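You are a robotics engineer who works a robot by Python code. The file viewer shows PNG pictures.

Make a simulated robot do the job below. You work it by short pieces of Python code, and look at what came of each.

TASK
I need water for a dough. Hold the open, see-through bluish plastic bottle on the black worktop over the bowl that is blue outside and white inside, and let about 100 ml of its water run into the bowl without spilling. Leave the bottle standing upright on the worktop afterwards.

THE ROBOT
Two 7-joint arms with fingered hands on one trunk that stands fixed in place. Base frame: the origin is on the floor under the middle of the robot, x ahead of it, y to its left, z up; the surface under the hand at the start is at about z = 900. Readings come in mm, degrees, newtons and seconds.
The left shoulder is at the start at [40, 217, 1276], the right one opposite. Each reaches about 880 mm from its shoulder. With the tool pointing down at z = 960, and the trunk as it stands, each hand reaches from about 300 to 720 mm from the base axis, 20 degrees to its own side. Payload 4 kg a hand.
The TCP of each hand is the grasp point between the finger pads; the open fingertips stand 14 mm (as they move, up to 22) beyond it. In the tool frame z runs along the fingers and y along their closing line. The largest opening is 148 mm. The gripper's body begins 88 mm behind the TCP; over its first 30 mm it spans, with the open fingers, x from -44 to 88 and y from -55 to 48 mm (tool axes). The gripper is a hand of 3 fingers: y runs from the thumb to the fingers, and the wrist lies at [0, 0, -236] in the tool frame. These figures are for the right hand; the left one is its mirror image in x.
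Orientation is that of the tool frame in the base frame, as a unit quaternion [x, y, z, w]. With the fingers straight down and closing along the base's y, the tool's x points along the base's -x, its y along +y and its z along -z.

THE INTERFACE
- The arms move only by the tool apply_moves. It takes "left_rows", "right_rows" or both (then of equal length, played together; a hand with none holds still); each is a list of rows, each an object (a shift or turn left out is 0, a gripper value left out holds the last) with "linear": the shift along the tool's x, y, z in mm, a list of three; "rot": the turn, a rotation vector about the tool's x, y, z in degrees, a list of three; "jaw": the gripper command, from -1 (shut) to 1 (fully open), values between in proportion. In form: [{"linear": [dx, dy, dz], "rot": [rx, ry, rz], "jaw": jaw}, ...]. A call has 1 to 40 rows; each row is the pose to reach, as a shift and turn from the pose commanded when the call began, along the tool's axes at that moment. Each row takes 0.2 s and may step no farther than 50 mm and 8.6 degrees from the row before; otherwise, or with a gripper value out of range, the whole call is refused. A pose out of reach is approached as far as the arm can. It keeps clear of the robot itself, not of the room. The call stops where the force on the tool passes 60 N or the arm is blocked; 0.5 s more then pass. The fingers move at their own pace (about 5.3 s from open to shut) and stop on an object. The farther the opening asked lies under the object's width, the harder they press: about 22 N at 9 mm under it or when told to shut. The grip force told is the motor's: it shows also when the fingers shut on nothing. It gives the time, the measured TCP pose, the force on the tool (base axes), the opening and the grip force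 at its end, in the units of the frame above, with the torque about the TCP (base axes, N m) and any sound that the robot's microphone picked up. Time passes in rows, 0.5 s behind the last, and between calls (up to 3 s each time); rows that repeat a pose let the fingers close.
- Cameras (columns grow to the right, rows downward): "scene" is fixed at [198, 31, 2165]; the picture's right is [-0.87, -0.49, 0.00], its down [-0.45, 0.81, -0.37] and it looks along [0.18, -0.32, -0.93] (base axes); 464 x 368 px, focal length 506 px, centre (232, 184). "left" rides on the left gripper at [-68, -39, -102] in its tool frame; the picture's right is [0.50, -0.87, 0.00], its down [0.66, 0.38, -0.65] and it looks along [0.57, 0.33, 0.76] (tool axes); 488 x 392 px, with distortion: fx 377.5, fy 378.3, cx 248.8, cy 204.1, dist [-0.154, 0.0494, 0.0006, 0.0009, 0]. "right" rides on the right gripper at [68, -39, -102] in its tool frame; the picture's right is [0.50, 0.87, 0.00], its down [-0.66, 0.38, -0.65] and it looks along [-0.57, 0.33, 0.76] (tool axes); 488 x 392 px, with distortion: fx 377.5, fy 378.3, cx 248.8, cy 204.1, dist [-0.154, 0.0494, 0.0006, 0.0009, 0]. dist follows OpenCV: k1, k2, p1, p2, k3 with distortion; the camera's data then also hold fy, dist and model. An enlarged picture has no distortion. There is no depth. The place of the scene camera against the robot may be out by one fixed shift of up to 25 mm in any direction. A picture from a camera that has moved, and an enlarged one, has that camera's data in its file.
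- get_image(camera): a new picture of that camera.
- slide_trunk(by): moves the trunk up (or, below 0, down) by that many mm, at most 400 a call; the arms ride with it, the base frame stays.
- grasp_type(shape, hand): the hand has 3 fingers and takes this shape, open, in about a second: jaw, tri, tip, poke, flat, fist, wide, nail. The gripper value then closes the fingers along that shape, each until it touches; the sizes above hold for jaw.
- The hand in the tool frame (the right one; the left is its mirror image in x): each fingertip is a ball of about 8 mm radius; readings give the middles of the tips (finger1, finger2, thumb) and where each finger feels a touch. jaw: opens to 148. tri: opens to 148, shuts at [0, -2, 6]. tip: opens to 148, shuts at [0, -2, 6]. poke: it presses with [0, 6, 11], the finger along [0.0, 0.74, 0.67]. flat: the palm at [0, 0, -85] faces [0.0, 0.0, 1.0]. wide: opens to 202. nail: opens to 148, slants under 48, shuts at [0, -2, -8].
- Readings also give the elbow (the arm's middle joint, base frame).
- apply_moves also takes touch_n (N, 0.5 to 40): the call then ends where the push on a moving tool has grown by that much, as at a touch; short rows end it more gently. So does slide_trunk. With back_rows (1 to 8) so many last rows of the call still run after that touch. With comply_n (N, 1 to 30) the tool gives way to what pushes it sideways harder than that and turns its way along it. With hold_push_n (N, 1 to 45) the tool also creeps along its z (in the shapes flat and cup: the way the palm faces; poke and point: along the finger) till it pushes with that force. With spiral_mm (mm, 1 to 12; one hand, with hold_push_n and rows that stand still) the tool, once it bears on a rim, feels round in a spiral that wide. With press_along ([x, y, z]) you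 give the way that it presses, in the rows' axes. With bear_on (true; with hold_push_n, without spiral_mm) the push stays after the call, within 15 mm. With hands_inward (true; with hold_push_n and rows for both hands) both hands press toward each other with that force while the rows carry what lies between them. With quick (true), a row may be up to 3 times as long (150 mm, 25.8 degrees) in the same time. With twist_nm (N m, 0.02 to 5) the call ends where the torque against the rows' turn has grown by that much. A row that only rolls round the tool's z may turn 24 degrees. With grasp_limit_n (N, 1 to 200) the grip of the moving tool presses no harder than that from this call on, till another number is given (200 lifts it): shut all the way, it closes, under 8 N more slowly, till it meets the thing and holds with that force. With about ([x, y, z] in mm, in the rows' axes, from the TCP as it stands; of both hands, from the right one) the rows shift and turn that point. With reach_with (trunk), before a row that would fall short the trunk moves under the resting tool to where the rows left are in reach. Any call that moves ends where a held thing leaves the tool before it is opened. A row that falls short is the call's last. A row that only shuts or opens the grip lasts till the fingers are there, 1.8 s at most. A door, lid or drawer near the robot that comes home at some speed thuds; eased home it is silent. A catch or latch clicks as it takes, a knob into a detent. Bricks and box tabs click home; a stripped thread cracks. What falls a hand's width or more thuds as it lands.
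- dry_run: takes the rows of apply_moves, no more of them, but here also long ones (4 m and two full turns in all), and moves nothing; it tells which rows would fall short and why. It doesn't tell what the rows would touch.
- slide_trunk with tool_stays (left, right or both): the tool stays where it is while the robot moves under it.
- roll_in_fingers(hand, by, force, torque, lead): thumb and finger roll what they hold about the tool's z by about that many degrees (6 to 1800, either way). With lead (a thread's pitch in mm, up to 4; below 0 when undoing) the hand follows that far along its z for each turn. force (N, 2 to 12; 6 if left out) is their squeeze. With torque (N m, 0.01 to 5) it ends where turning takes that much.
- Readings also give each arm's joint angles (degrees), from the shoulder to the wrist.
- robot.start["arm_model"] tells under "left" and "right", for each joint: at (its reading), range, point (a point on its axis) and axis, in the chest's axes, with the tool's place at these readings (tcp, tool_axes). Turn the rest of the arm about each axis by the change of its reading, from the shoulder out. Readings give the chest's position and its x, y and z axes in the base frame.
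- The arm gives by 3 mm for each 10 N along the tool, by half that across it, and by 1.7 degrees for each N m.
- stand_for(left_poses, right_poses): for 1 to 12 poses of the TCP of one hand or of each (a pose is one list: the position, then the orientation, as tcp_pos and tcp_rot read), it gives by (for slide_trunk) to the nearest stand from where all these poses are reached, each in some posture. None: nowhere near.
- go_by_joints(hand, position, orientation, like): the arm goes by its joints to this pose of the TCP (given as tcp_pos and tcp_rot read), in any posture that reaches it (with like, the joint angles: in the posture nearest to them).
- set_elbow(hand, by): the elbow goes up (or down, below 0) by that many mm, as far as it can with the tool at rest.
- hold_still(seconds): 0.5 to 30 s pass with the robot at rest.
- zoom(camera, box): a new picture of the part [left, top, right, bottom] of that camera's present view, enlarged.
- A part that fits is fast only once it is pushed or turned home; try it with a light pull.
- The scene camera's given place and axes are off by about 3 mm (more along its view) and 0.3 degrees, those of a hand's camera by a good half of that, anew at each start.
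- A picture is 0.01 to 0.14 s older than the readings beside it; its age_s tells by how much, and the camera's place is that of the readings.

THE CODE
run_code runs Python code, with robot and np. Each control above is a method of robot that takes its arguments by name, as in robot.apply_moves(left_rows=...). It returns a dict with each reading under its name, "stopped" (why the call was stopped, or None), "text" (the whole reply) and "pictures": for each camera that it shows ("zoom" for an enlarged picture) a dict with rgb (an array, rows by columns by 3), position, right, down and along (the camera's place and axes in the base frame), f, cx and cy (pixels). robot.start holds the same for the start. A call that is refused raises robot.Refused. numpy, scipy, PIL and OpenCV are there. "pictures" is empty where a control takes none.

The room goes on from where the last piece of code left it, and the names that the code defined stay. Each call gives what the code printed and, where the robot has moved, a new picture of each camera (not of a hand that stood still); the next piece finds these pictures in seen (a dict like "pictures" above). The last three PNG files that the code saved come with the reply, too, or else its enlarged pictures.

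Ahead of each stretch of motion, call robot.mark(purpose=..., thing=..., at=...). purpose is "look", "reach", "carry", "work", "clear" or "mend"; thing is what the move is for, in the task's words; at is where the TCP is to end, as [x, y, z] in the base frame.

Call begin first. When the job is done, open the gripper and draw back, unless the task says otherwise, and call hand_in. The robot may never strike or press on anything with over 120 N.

Request:
begin()

```text
The code runs in /workdir/runs/start0.
t: 0.0
left_tcp_pos: [308.6, -57.4, 1293.9]
left_tcp_rot: [0.0, 1.0, 0.001, -0.001]
left_contact_force: [-0.6, 0.2, -0.1]
left_wrist_torque: [-0.02, 0.0, 0.0]
left_grip_width: 147.9
left_grasp_force: 0.0
left_shape: jaw
left_fingertips: [[-71.6, 41.7, 6.8], [71.1, 41.3, 5.7], [0.1, -81.9, 5.9]]
left_joint angles: [128.7, 5.6, -83.6, 101.8, -86.3, 110.8, -27.1]
left_elbow: [322.7, 222.5, 1508.8]
right_tcp_pos: [309.5, -470.7, 1281.4]
right_tcp_rot: [0.0, 1.0, 0.001, 0.0]
right_contact_force: [-0.7, 1.0, 0.5]
right_wrist_torque: [0.0, -0.01, 0.02]
right_grip_width: 148.2
right_grasp_force: 0.0
right_shape: jaw
right_fingertips: [[70.2, 41.0, 6.5], [-70.9, 40.4, 6.4], [-0.1, -81.6, 5.8]]
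right_joint angles: [10.4, 123.0, 4.4, 106.4, -93.0, 116.1, 67.5]
right_elbow: [32.7, -522.3, 1480.2]
trunk travel left (down, up): [-446.0, 60.0]
chest position: [3.1, -3.7, 1275.3]
chest axes: [[1.0, 0.0002, -0.003], [-0.0002, 1.0, 0.0022], [0.003, -0.0022, 1.0]]
at 0 s; pictures: scene, right, left
```

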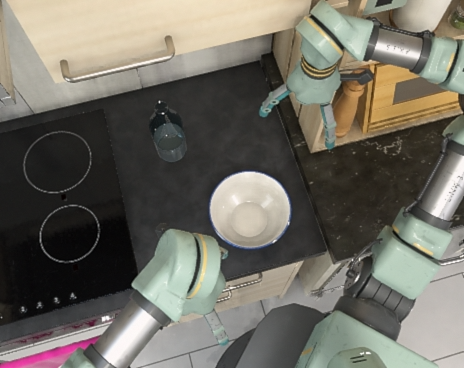

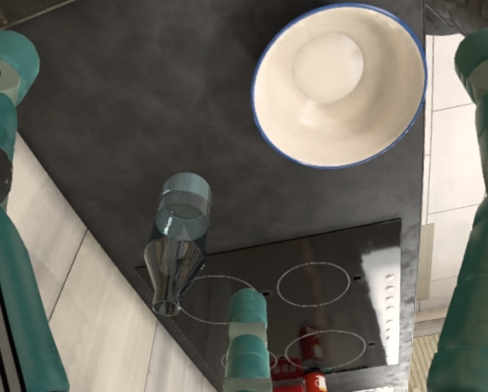

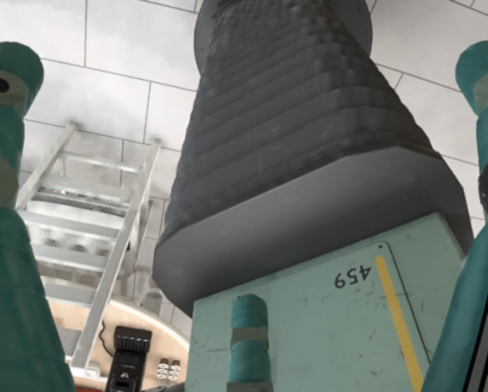

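```python
import numpy as np, cv2
from PIL import Image
s=robot.start
print(s.keys())
for k,p in s['pictures'].items():
    print(k,{a:(b if a!='rgb' else b.shape) for a,b in p.items()})
print(s['arm_model'])
z1=robot.zoom(camera='scene',box=[130,85,210,175])
z2=robot.zoom(camera='right',box=[110,160,250,330])
z3=robot.zoom(camera='scene',box=[190,150,310,270])
for z in (z1,z2,z3):
    p=z['pictures']['zoom'];print({a:(b if a!='rgb' else b.shape) for a,b in p.items()})
```

```text
dict_keys(['stopped', 'text', 't', 'left_tcp_pos', 'left_tcp_rot', 'left_contact_force', 'left_wrist_torque', 'left_grip_width', 'left_grasp_force', 'left_shape', 'left_fingertips', 'left_joint angles', 'left_elbow', 'right_tcp_pos', 'right_tcp_rot', 'right_contact_force', 'right_wrist_torque', 'right_grip_width', 'right_grasp_force', 'right_shape', 'right_fingertips', 'right_joint angles', 'right_elbow', 'trunk travel left (down, up)', 'chest position', 'chest axes', 'pictures', 'arm_model'])
scene {'position': array([ 198.,   31., 2165.]), 'right': array([-0.872 , -0.4895,  0.    ]), 'down': array([-0.4547,  0.8099, -0.3706]), 'along': array([ 0.1814, -0.3231, -0.9288]), 'f': 505.5, 'cx': 232.0, 'cy': 184.0, 'age_s': 0.08, 'rgb': (368, 464, 3)}
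right {'position': array([ 241. , -510.9, 1380.1]), 'right': array([-0.4996,  0.8663,  0.0021]), 'down': array([0.6556, 0.3765, 0.6546]), 'along': array([ 0.5663,  0.3284, -0.756 ]), 'f': 377.5, 'cx': 248.8, 'cy': 204.1, 'fy': 378.3, 'dist': array([-0.154 ,  0.0494,  0.0006,  0.0009,  0.    ]), 'model': 'radial', 'age_s': 0.096, 'rgb': (392, 488, 3)}
left {'position': array([ 377.3,  -97.3, 1397.3]), 'right': array([-0.4984, -0.867 , -0.0009]), 'down': array([-0.6553,  0.3759,  0.6552]), 'along': array([-0.5677,  0.3271, -0.7555]), 'f': 377.5, 'cx': 248.8, 'cy': 204.1, 'fy': 378.3, 'dist': array([-0.154 ,  0.0494,  0.0006,  0.0009,  0.    ]), 'model': 'radial', 'age_s': 0.094, 'rgb': (392, 488, 3)}
{'left': {'at': [128.69, 5.61, -83.63, 101.82, -86.33, 110.78, -27.13], 'range': [[-66.0, 170.0], [-23.0, 147.0], [-147.0, 147.0], [2.0, 144.0], [-164.0, 164.0], [-164.0, 164.0], [-172.0, 172.0]], 'point': [[36.2, 149.2, 0.6], [36.2, 219.3, 0.5], [121.1, 230.2, 68.9], [319.4, 225.8, 232.9], [328.7, 134.8, 253.9], [299.8, -51.8, 257.3], [300.1, -52.0, 202.3]], 'axis': [[0.0, -1.0, 0.0022], [-0.6274, 0.0017, 0.7787], [-0.775, -0.0991, -0.6242], [0.632, -0.1121, -0.7668], [0.1529, 0.9881, -0.0184], [0.768, 0.3968, 0.5027], [-0.0051, 0.0034, 1.0]], 'slides': [False, False, False, False, False, False, False], 'tcp': [301.0, -52.6, 21.7], 'tool_axes': [[-1.0, -0.0003, -0.0051], [-0.0003, 1.0, -0.0034], [0.0051, -0.0034, -1.0]]}, 'right': {'at': [10.4, 122.95, 4.39, 106.43, -93.05, 116.1, 67.46], 'range': [[-66.0, 170.0], [-23.0, 147.0], [-147.0, 147.0], [2.0, 144.0], [-164.0, 164.0], [-164.0, 164.0], [-172.0, 172.0]], 'point': [[36.2, -143.6, 1.2], [36.2, -213.8, 1.4], [25.3, -305.6, 60.2], [28.8, -518.6, 204.7], [119.3, -517.7, 229.8], [300.0, -465.3, 245.7], [300.3, -465.4, 190.7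]], 'axis': [[0.0, -1.0, 0.0022], [-0.983, -0.0004, -0.1835], [-0.0998, -0.838, 0.5365], [-0.2288, 0.5441, 0.8072], [0.957, 0.2775, 0.0843], [0.3351, 0.7984, -0.5002], [0.0054, -0.0023, -1.0]], 'slides': [False, False, False, False, False, False, False], 'tcp': [301.3, -465.8, 10.0], 'tool_axes': [[-1.0, 0.0006, -0.0054], [0.0006, 1.0, -0.0023], [0.0054, -0.0023, -1.0]]}}
{'position': array([ 198.,   31., 2165.]), 'right': array([-0.872 , -0.4895,  0.    ]), 'down': array([-0.4547,  0.8099, -0.3706]), 'along': array([ 0.1814, -0.3231, -0.9288]), 'f': 2067.1, 'cx': 485.5, 'cy': 404.8, 'age_s': 0.08, 'rgb': (368, 464, 3)}
{'position': array([ 241. , -510.9, 1380.1]), 'right': array([-0.4996,  0.8663,  0.0021]), 'down': array([0.6556, 0.3765, 0.6546]), 'along': array([ 0.5663,  0.3284, -0.756 ]), 'f': 842.3, 'cx': 403.6, 'cy': 100.5, 'age_s': 0.096, 'rgb': (392, 488, 3)}
{'position': array([ 198.,   31., 2165.]), 'right': array([-0.872 , -0.4895,  0.    ]), 'down': array([-0.4547,  0.8099, -0.3706]), 'along': array([ 0.1814, -0.3231, -0.9288]), 'f': 1550.3, 'cx': 176.8, 'cy': 104.3, 'age_s': 0.08, 'rgb': (368, 464, 3)}
at 0 s; pictures: 002_zoom.png, 003_zoom.png, 004_zoom.png
```

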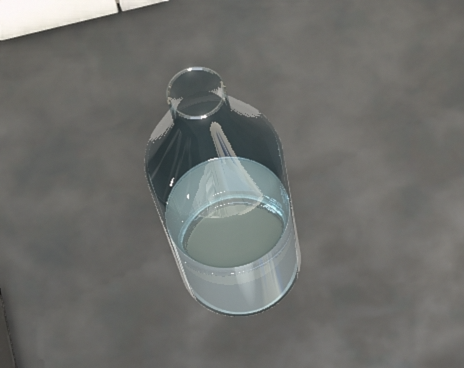

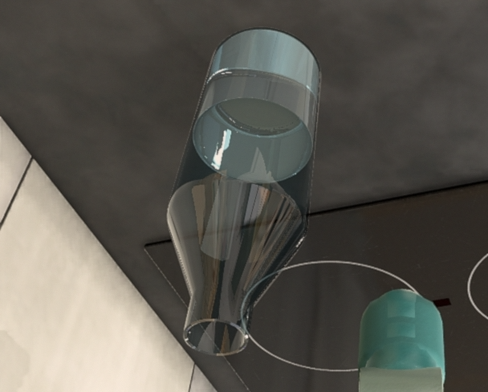

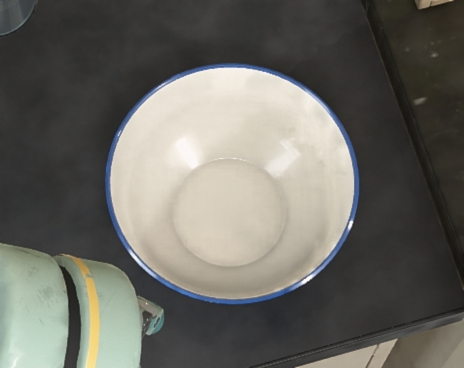

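```python
from scipy.spatial.transform import Rotation as R
from scipy.optimize import least_squares
def ray(p,u,v):
    if 'dist' in p:
        K=np.array([[p['f'],0,p['cx']],[0,p['fy'],p['cy']],[0,0,1]])
        x,y=cv2.undistortPoints(np.array([[[u,v]]],float),K,np.array(p['dist']))[0,0]
    else:
        x,y=(u-p['cx'])/p['f'],(v-p['cy'])/p['f']
    d=p['right']*x+p['down']*y+p['along']
    return np.array(p['position'],float),d/np.linalg.norm(d)
def proj(p,P):
    P=np.atleast_2d(P)-p['position']
    c=np.stack([P@p['right'],P@p['down'],P@p['along']],1)
    if 'dist' in p:
        K=np.array([[p['f'],0,p['cx']],[0,p['fy'],p['cy']],[0,0,1]])
        return cv2.projectPoints(c,np.zeros(3),np.zeros(3),K,np.array(p['dist']))[0][:,0]
    return np.stack([p['cx']+p['f']*c[:,0]/c[:,2],p['cy']+p['f']*c[:,1]/c[:,2]],1)
def atz(p,u,v,z):
    o,d=ray(p,u,v);return o+d*(z-o[2])/d[2]
def tri(*rs):
    A=np.zeros((3,3));b=np.zeros(3)
    for o,d in rs:
        M=np.eye(3)-np.outer(d,d);A+=M;b+=M@o
    P=np.linalg.solve(A,b)
    return P,[np.linalg.norm(np.cross(P-o,d)) for o,d in rs]
Z1,Z2,Z3=[z['pictures']['zoom'] for z in (z1,z2,z3)]
S0=s['pictures']['scene'];R0=s['pictures']['right']
print('mouth',tri(ray(Z1,196,93),ray(Z2,216,336)))
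print('water',tri(ray(Z1,228,211),ray(Z2,252,141)))
print('bowl bottom',tri(ray(Z3,230,212),ray(R0,328,67)))
def up(p,name,k=2):
    im=cv2.resize(p['rgb'],None,fx=k,fy=k,interpolation=cv2.INTER_CUBIC);Image.fromarray(im).save(name)
z4=robot.zoom(camera='right',box=[235,0,445,180]);Z4=z4['pictures']['zoom']
up(Z1,'a.png',3);up(Z2,'b.png',3);up(S0,'c.png',3)
```

```text
mouth (array([ 633.6175618 , -408.75997001, 1126.68507341]), [np.float64(9.32364136716096), np.float64(9.323641367160691)])
water (array([ 631.25285644, -410.00243036,  979.63894164]), [np.float64(9.37387228835793), np.float64(9.373872288357985)])
bowl bottom (array([ 347.4014508 , -338.19399679,  918.20642453]), [np.float64(7.2022454743228925), np.float64(7.202245474323037)])
at 0 s; pictures: a.png, b.png, c.png
```

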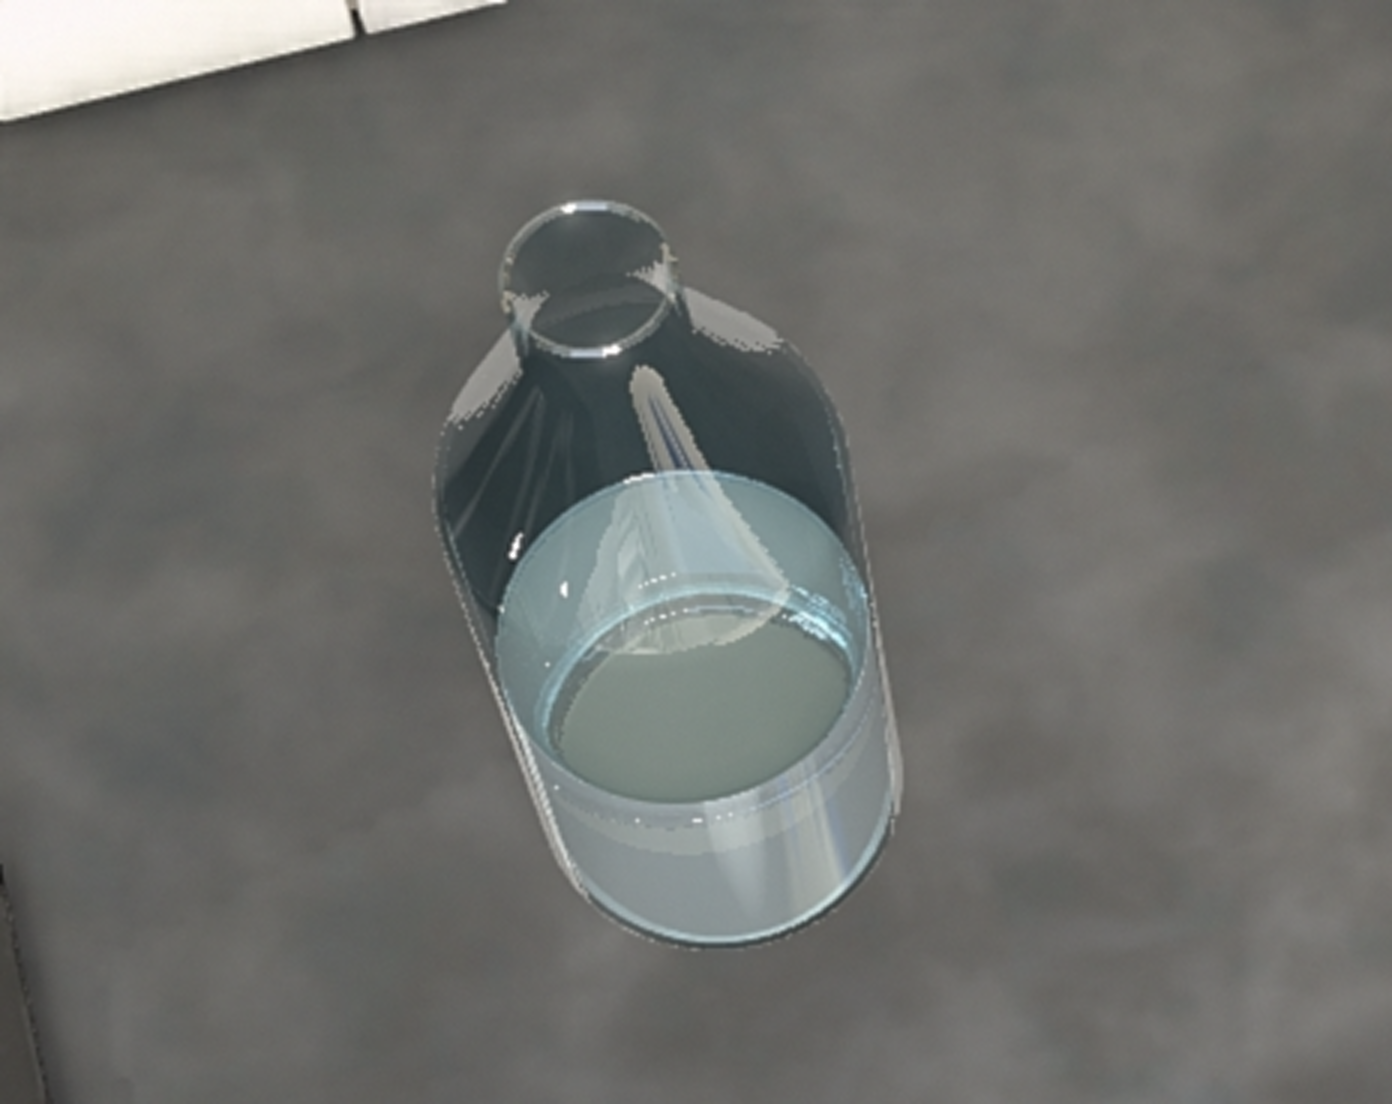

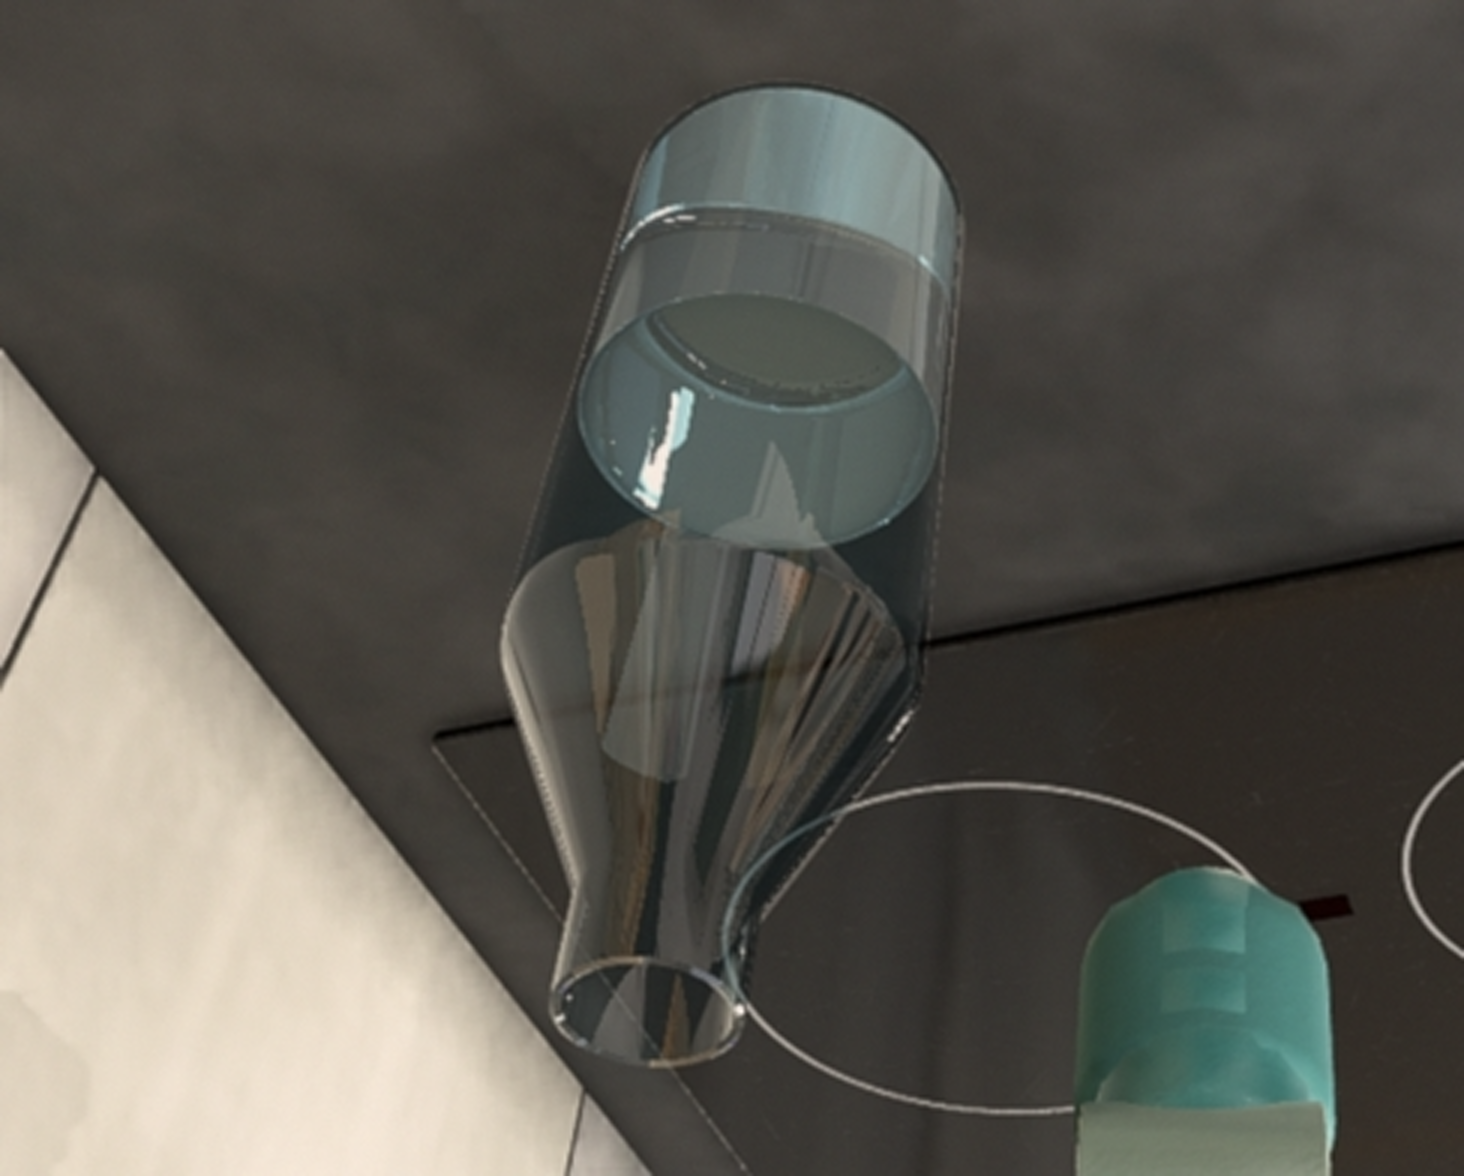

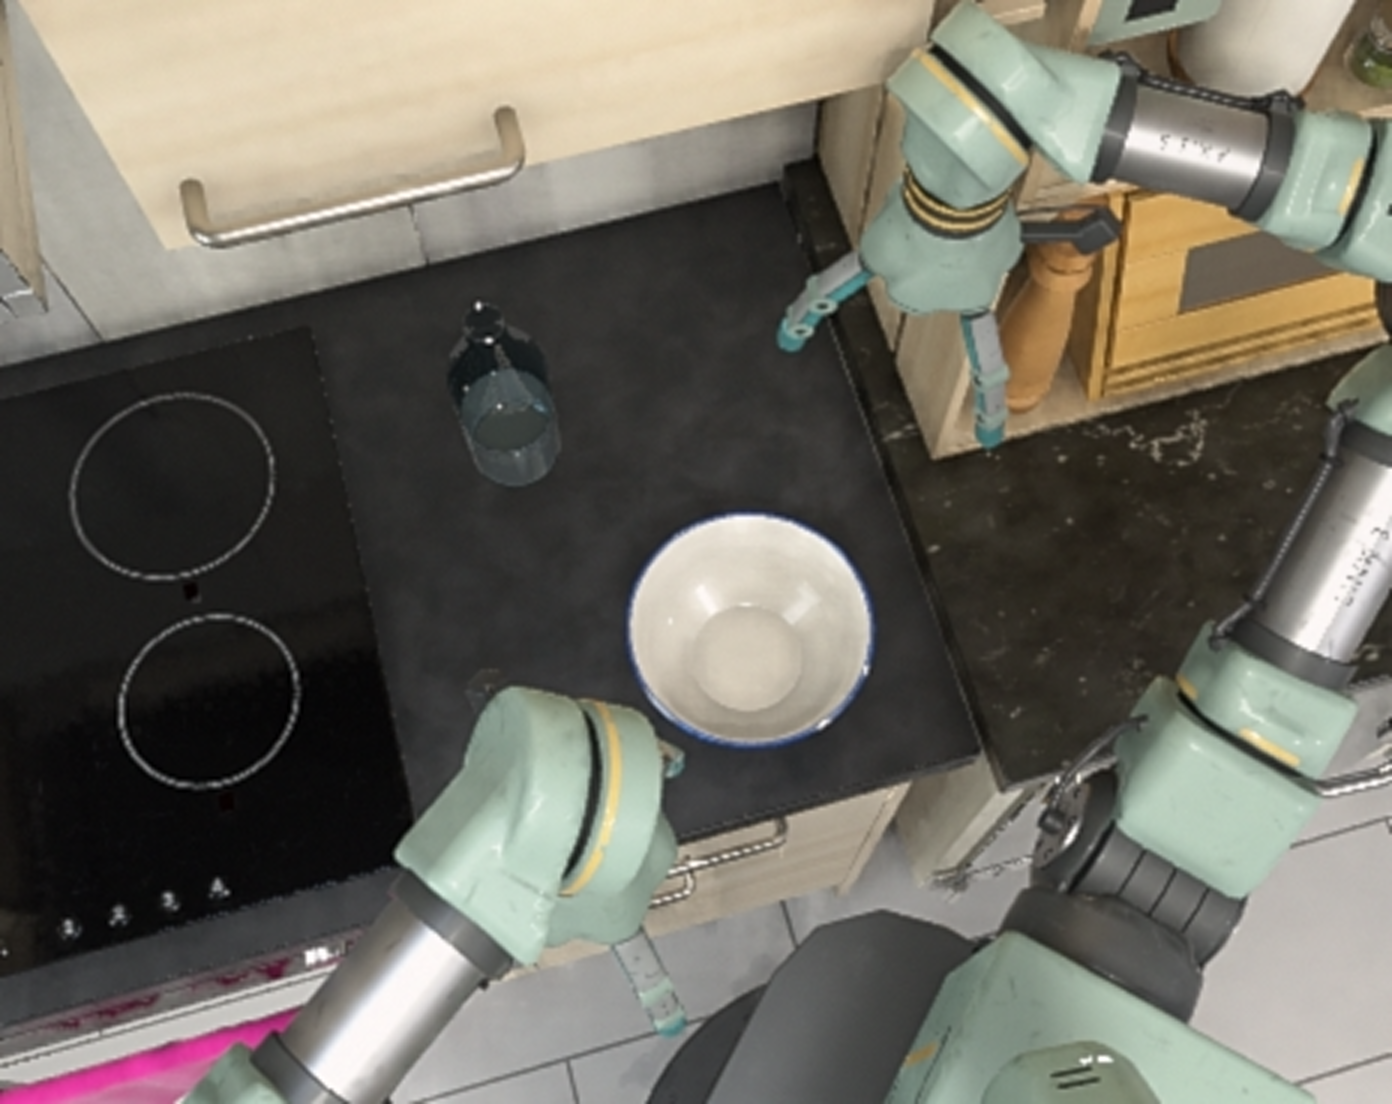

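```python
def tips(r,h):
    return np.array(r[h+'_tcp_pos'])+R.from_quat(r[h+'_tcp_rot']).apply(r[h+'_fingertips'])
print(tips(s,'right'),proj(S0,tips(s,'right')))
print(tips(s,'left'),proj(S0,tips(s,'left')))
za=robot.zoom(camera='scene',box=[250,85,345,160])['pictures']['zoom']
zb=robot.zoom(camera='scene',box=[160,240,290,355])['pictures']['zoom']
def draw(p,pts,name,k=3,col=(255,0,0),r=2):
    im=cv2.resize(p['rgb'],None,fx=k,fy=k,interpolation=cv2.INTER_CUBIC).copy()
    for u,v in proj(p,pts):
        if abs(u)<5000 and abs(v)<5000: cv2.circle(im,(int(round(u*k)),int(round(v*k))),r,col,-1)
    Image.fromarray(im).save(name)
draw(za,tips(s,'right'),'a.png');draw(zb,tips(s,'left'),'b.png');up(Z4,'c.png',3)
```

```text
[[ 239.3        -429.68708201 1274.98201292]
 [ 380.4        -430.28728081 1275.08081272]
 [ 309.6        -552.28823681 1275.43681176]] [[329.44627848 152.09146379]
 [265.45021627 120.48975124]
 [323.92624815  89.49814129]]
[[ 380.18634023  -15.68634023 1287.04022732]
 [ 237.48882482  -16.08882482 1288.42482235]
 [ 308.48803642 -139.28803642 1287.83642393]] [[152.38412413 303.83368252]
 [225.1207755  346.4083439 ]
 [224.62032441 261.78832617]]
at 0 s; pictures: a.png, b.png, c.png
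```

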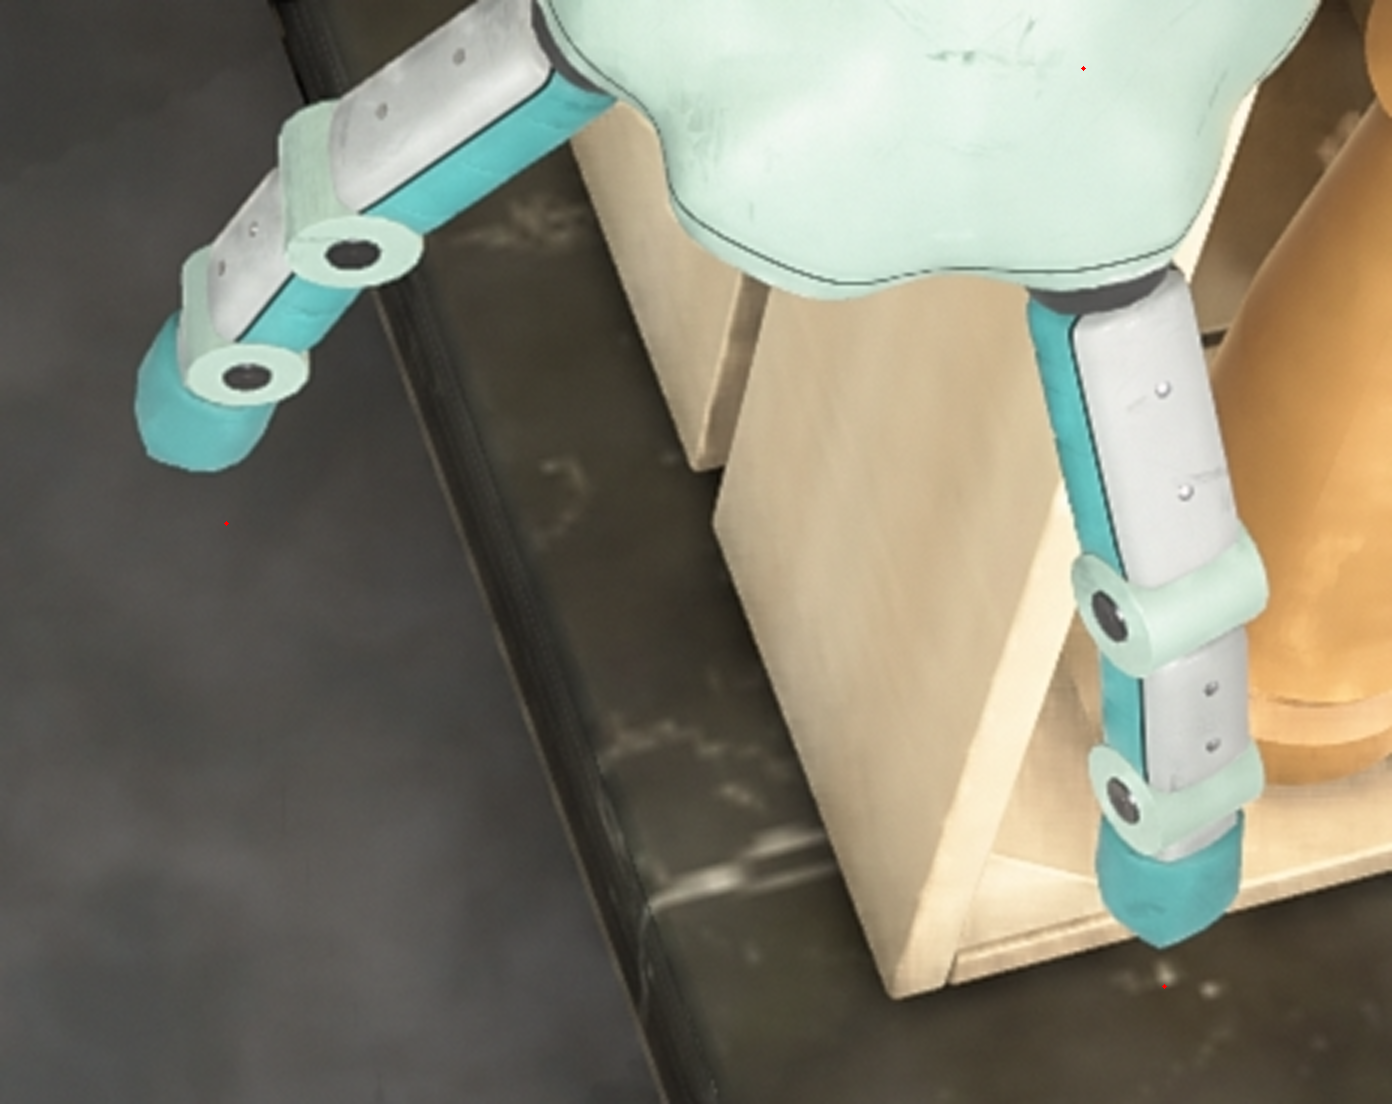

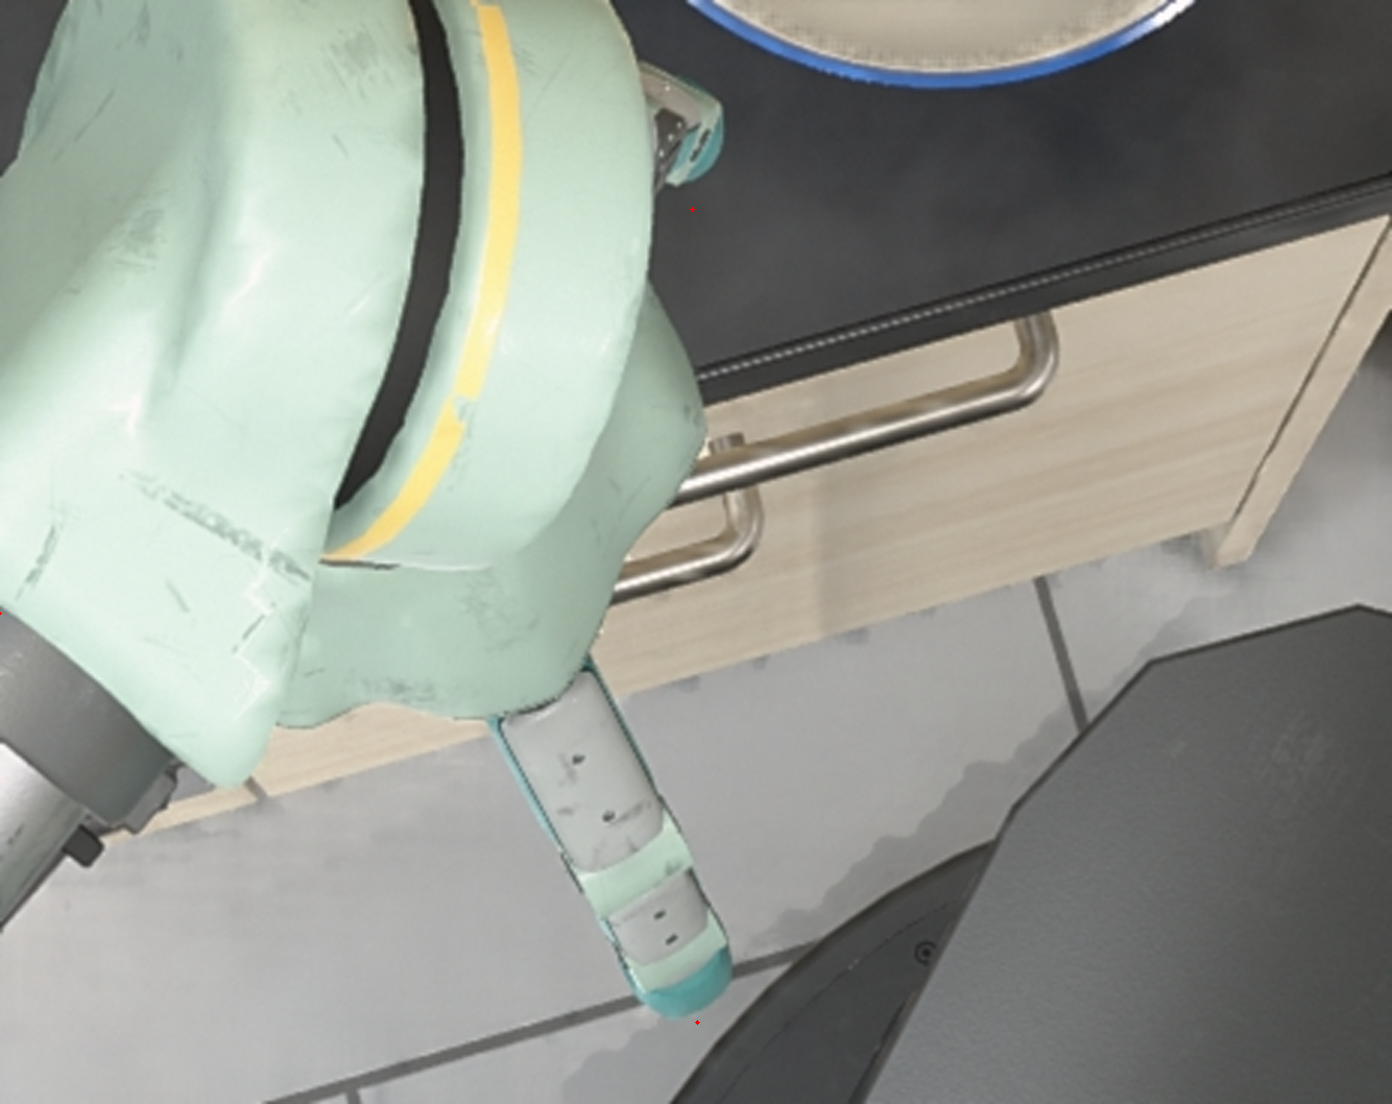

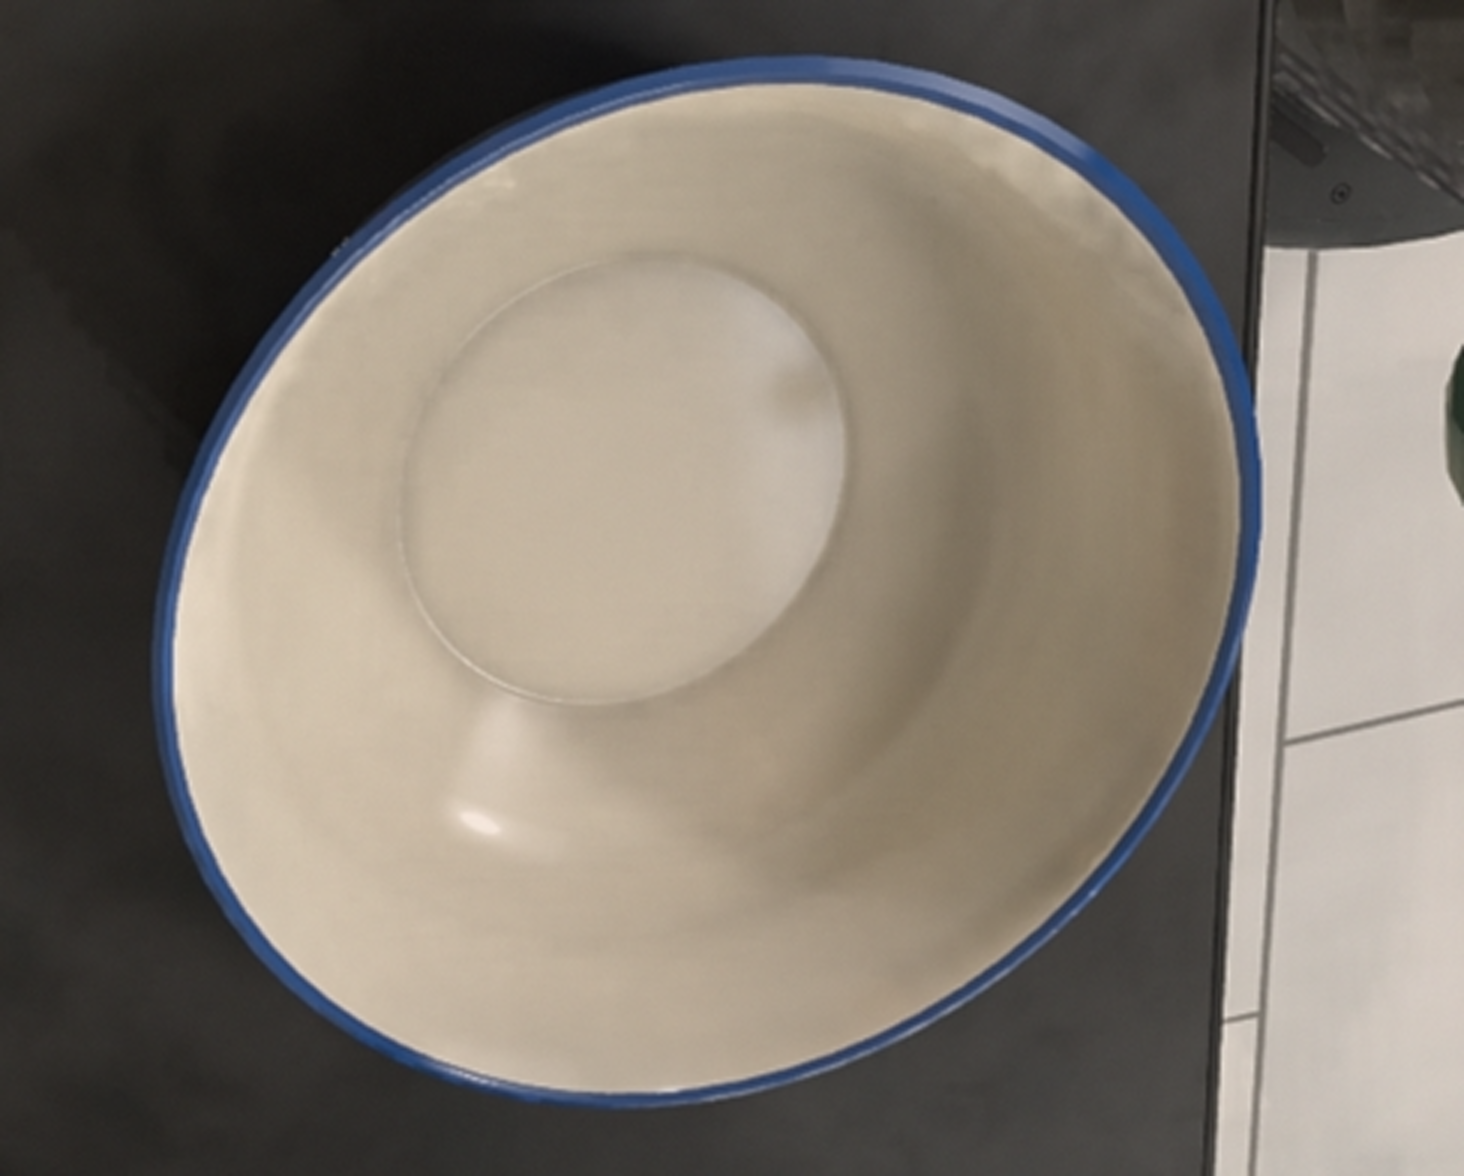

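```python
def blue_pts(p):
    a=p['rgb'].astype(int);m=(a[...,2]-a[...,0]>45)&(a[...,2]-a[...,1]>25)
    v,u=np.nonzero(m);return np.stack([u+.5,v+.5],1)[::6]
rimS=blue_pts(Z3);rimR=blue_pts(Z4)
A=lambda l:np.array(l,float)/3
obs={'rim':[(Z3,rimS),(Z4,rimR)],
'bb':[(Z4,A([(400,510),(440,390),(540,285),(660,254),(780,305),(847,450),(810,570),(720,665),(590,705),(470,665)])),(Z3,np.array([(173,212),(230,158),(287,210),(230,266)],float))],
'mouth':[(Z1,A([(503,283),(525,228),(585,205),(650,225),(673,275),(655,325),(590,353),(530,332)])),(Z2,A([(553,1008),(580,972),(640,958),(710,975),(742,1015),(715,1052),(655,1063),(585,1046)]))],
'water':[(Z1,A([(497,640),(540,535),(620,482),(690,472),(790,502),(850,570),(866,640),(825,740),(750,792),(675,803),(590,780),(525,720)])),(Z2,A([(579,405),(605,348),(670,305),(745,293),(840,315),(910,370),(936,440),(900,512),(800,548),(680,527),(605,472)]))],
'base':[(Z1,A([(585,897),(640,934),(720,949),(800,927),(860,882),(893,825)])),(Z2,A([(650,150),(700,102),(785,81),(870,102),(930,150),(958,200)]))]}
tp=[(za,tips(s,'right')[1],A([203,425])),(za,tips(s,'right')[0],A([1167,893])),(zb,tips(s,'left')[1],A([683,975])),(zb,tips(s,'left')[2],A([683,143]))]
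def isS(p): return p['position'][2]>2000
def shifted(p,sh,rv=np.zeros(3)):
    q=dict(p);q['position']=p['position']+sh
    Rr=R.from_rotvec(np.radians(rv))
    for k in('right','down','along'):q[k]=Rr.apply(p[k])
    return q
def rays(p,uv):
    d=np.outer((uv[:,0]-p['cx'])/p['f'],p['right'])+np.outer((uv[:,1]-p['cy'])/p['f'],p['down'])+p['along'];return d
def circ_res(p,uv,c,r):
    d=rays(p,uv);P=p['position']+d*((c[2]-p['position'][2])/d[:,2])[:,None]
    return np.linalg.norm(P[:,:2]-c[:2],axis=1)-r
def f(x):
    sh=x[:3];rv=x[3:6];o=[]
    C={'rim':([x[6],x[7],x[8]],x[9]),'bb':([x[6],x[7],x[10]],x[11]),'mouth':([x[12],x[13],x[14]],x[15]),'water':([x[12],x[13],x[16]],x[17]),'base':([x[12],x[13],x[18]],x[19])}
    for k,l in obs.items():
        for p,uv in l:
            q=shifted(p,sh,rv) if isS(p) else shifted(p,x[20:23],x[23:26])
            o+=list(circ_res(q,uv,np.array(C[k][0]),C[k][1])*np.sqrt(10/max(10,len(uv)))/0.4)
    for p,P,uv in tp:
        o+=list((proj(shifted(p,sh,rv),P)[0]-uv)/p['f']*950/1.5)
    o+=list(sh/15)+list(rv/0.25)+list(x[20:23]/1.5)+list(x[23:26]/0.15)
    return np.array(o)
x0=np.r_[np.zeros(6),347,-338,1000,95,905,45,632,-410,1120,15,980,38,900,40,np.zeros(6)]
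r=least_squares(f,x0);np.set_printoptions(precision=1,suppress=True,linewidth=150)
print(r.x,r.cost);print(np.sqrt(np.diag(np.linalg.inv(r.jac.T@r.jac))))
SH,RV=r.x[:3],r.x[3:6]
Sc=shifted(S0,SH,RV)
for n,(u,v) in dict(wallL=(0,370),wallR=(780,185),frontR=(978,757),frontL=(680,835),hobBR=(310,325),hobFR=(412,820),shelfF=(935,458),shelfF2=(1385,340),shelfB=(820,160)).items():
    print(n,atz(Sc,u/3,v/3,900))
```

```text
[  -5.    -0.1  -14.5    0.3    0.    -0.   348.4 -331.3  988.3   98.6  905.6   47.3  627.1 -404.4 1126.7   16.2  977.8   38.8  902.8   39.     2.2
   -0.8    1.2    0.1    0.    -0.1] 95.88637502749802
[1.6 1.6 3.  0.1 0.1 0.1 0.9 0.9 2.3 0.4 2.6 0.2 1.7 1.2 2.  0.1 2.6 0.2 2.9 0.3 1.  1.2 1.4 0.1 0.1 0.1]
wallL [1089.8 -238.8  900. ]
wallR [ 552.3 -773.   900. ]
frontR [ 137.9 -350.4  900. ]
frontL [ 324.2 -170.8  900. ]
hobBR [ 865.  -419.1  900. ]
hobFR [524.2 -73.2 900. ]
shelfF [ 290.9 -582.1  900. ]
shelfF2 [ -23.4 -897.1  900. ]
shelfB [ 531.7 -818.1  900. ]
at 0 s; pictures: none, as the robot has not moved
```

```python
X=r.x.copy()
def Rc(p): return shifted(p,X[20:23],X[23:26])
def Scf(p): return shifted(p,SH,RV)
B=np.array([X[12],X[13]]);ZB=902.
# rectified view: plane through the bottle's axis, facing the camera
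def rect(p,B,z0=880,z1=1150,w=60,k=5):
    d=B-p['position'][:2];D=np.linalg.norm(d);d/=D;n=np.array([-d[1],d[0]])
    a,z=np.meshgrid(np.arange(-w,w,1/k),np.arange(z1,z0,-1/k))
    P=np.stack([B[0]-a*n[0],B[1]-a*n[1],z],-1).reshape(-1,3)
    uv=proj(p,P).reshape(a.shape+(2,)).astype(np.float32)-.5
    return cv2.remap(p['rgb'],uv[...,0],uv[...,1],cv2.INTER_CUBIC)
def circ(c,r,n=60):
    t=np.linspace(0,2*np.pi,n,endpoint=False);return np.array(c)+r*np.stack([np.cos(t),np.sin(t),0*t],1)
prof=[(0,39),(4,40.3),(40,40.3),(76,38.8),(140,40.3),(200,16.2),(225,16.2)]
pts=np.vstack([circ([*B,ZB+h],rr) for h,rr in prof])
z5=robot.zoom(camera='right',box=[135,165,235,250])['pictures']['zoom']
z6=robot.zoom(camera='right',box=[122,228,232,322])['pictures']['zoom']
draw(Rc(z5),pts,'a.png');draw(Rc(z6),pts,'b.png');draw(Scf(Z1),pts,'c.png')
for z in (1300,1350,1400,1450,1500):
    P=atz(Sc,165/3,248/3,z);Q=atz(Sc,890/3,85/3,z);print(z,(P[0]-P[1])/2**.5,(P[0]+P[1])/2**.5,(Q[0]-Q[1])/2**.5,(Q[0]+Q[1])/2**.5)
```

```text
1300 736.9584227671764 346.0209695788897 731.3589100565366 -151.64982573278292
1350 700.3716925875448 334.9883461667828 695.1013627535114 -133.4254918935176
1400 663.7849624079131 323.9557227546758 658.843815450486 -115.20115805425239
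1450 627.1982322282812 312.9230993425688 622.5862681474607 -96.97682421498703
1500 590.6115020486495 301.8904759304617 586.3287208444355 -78.75249037572188
at 0 s; pictures: a.png, b.png, c.png
```

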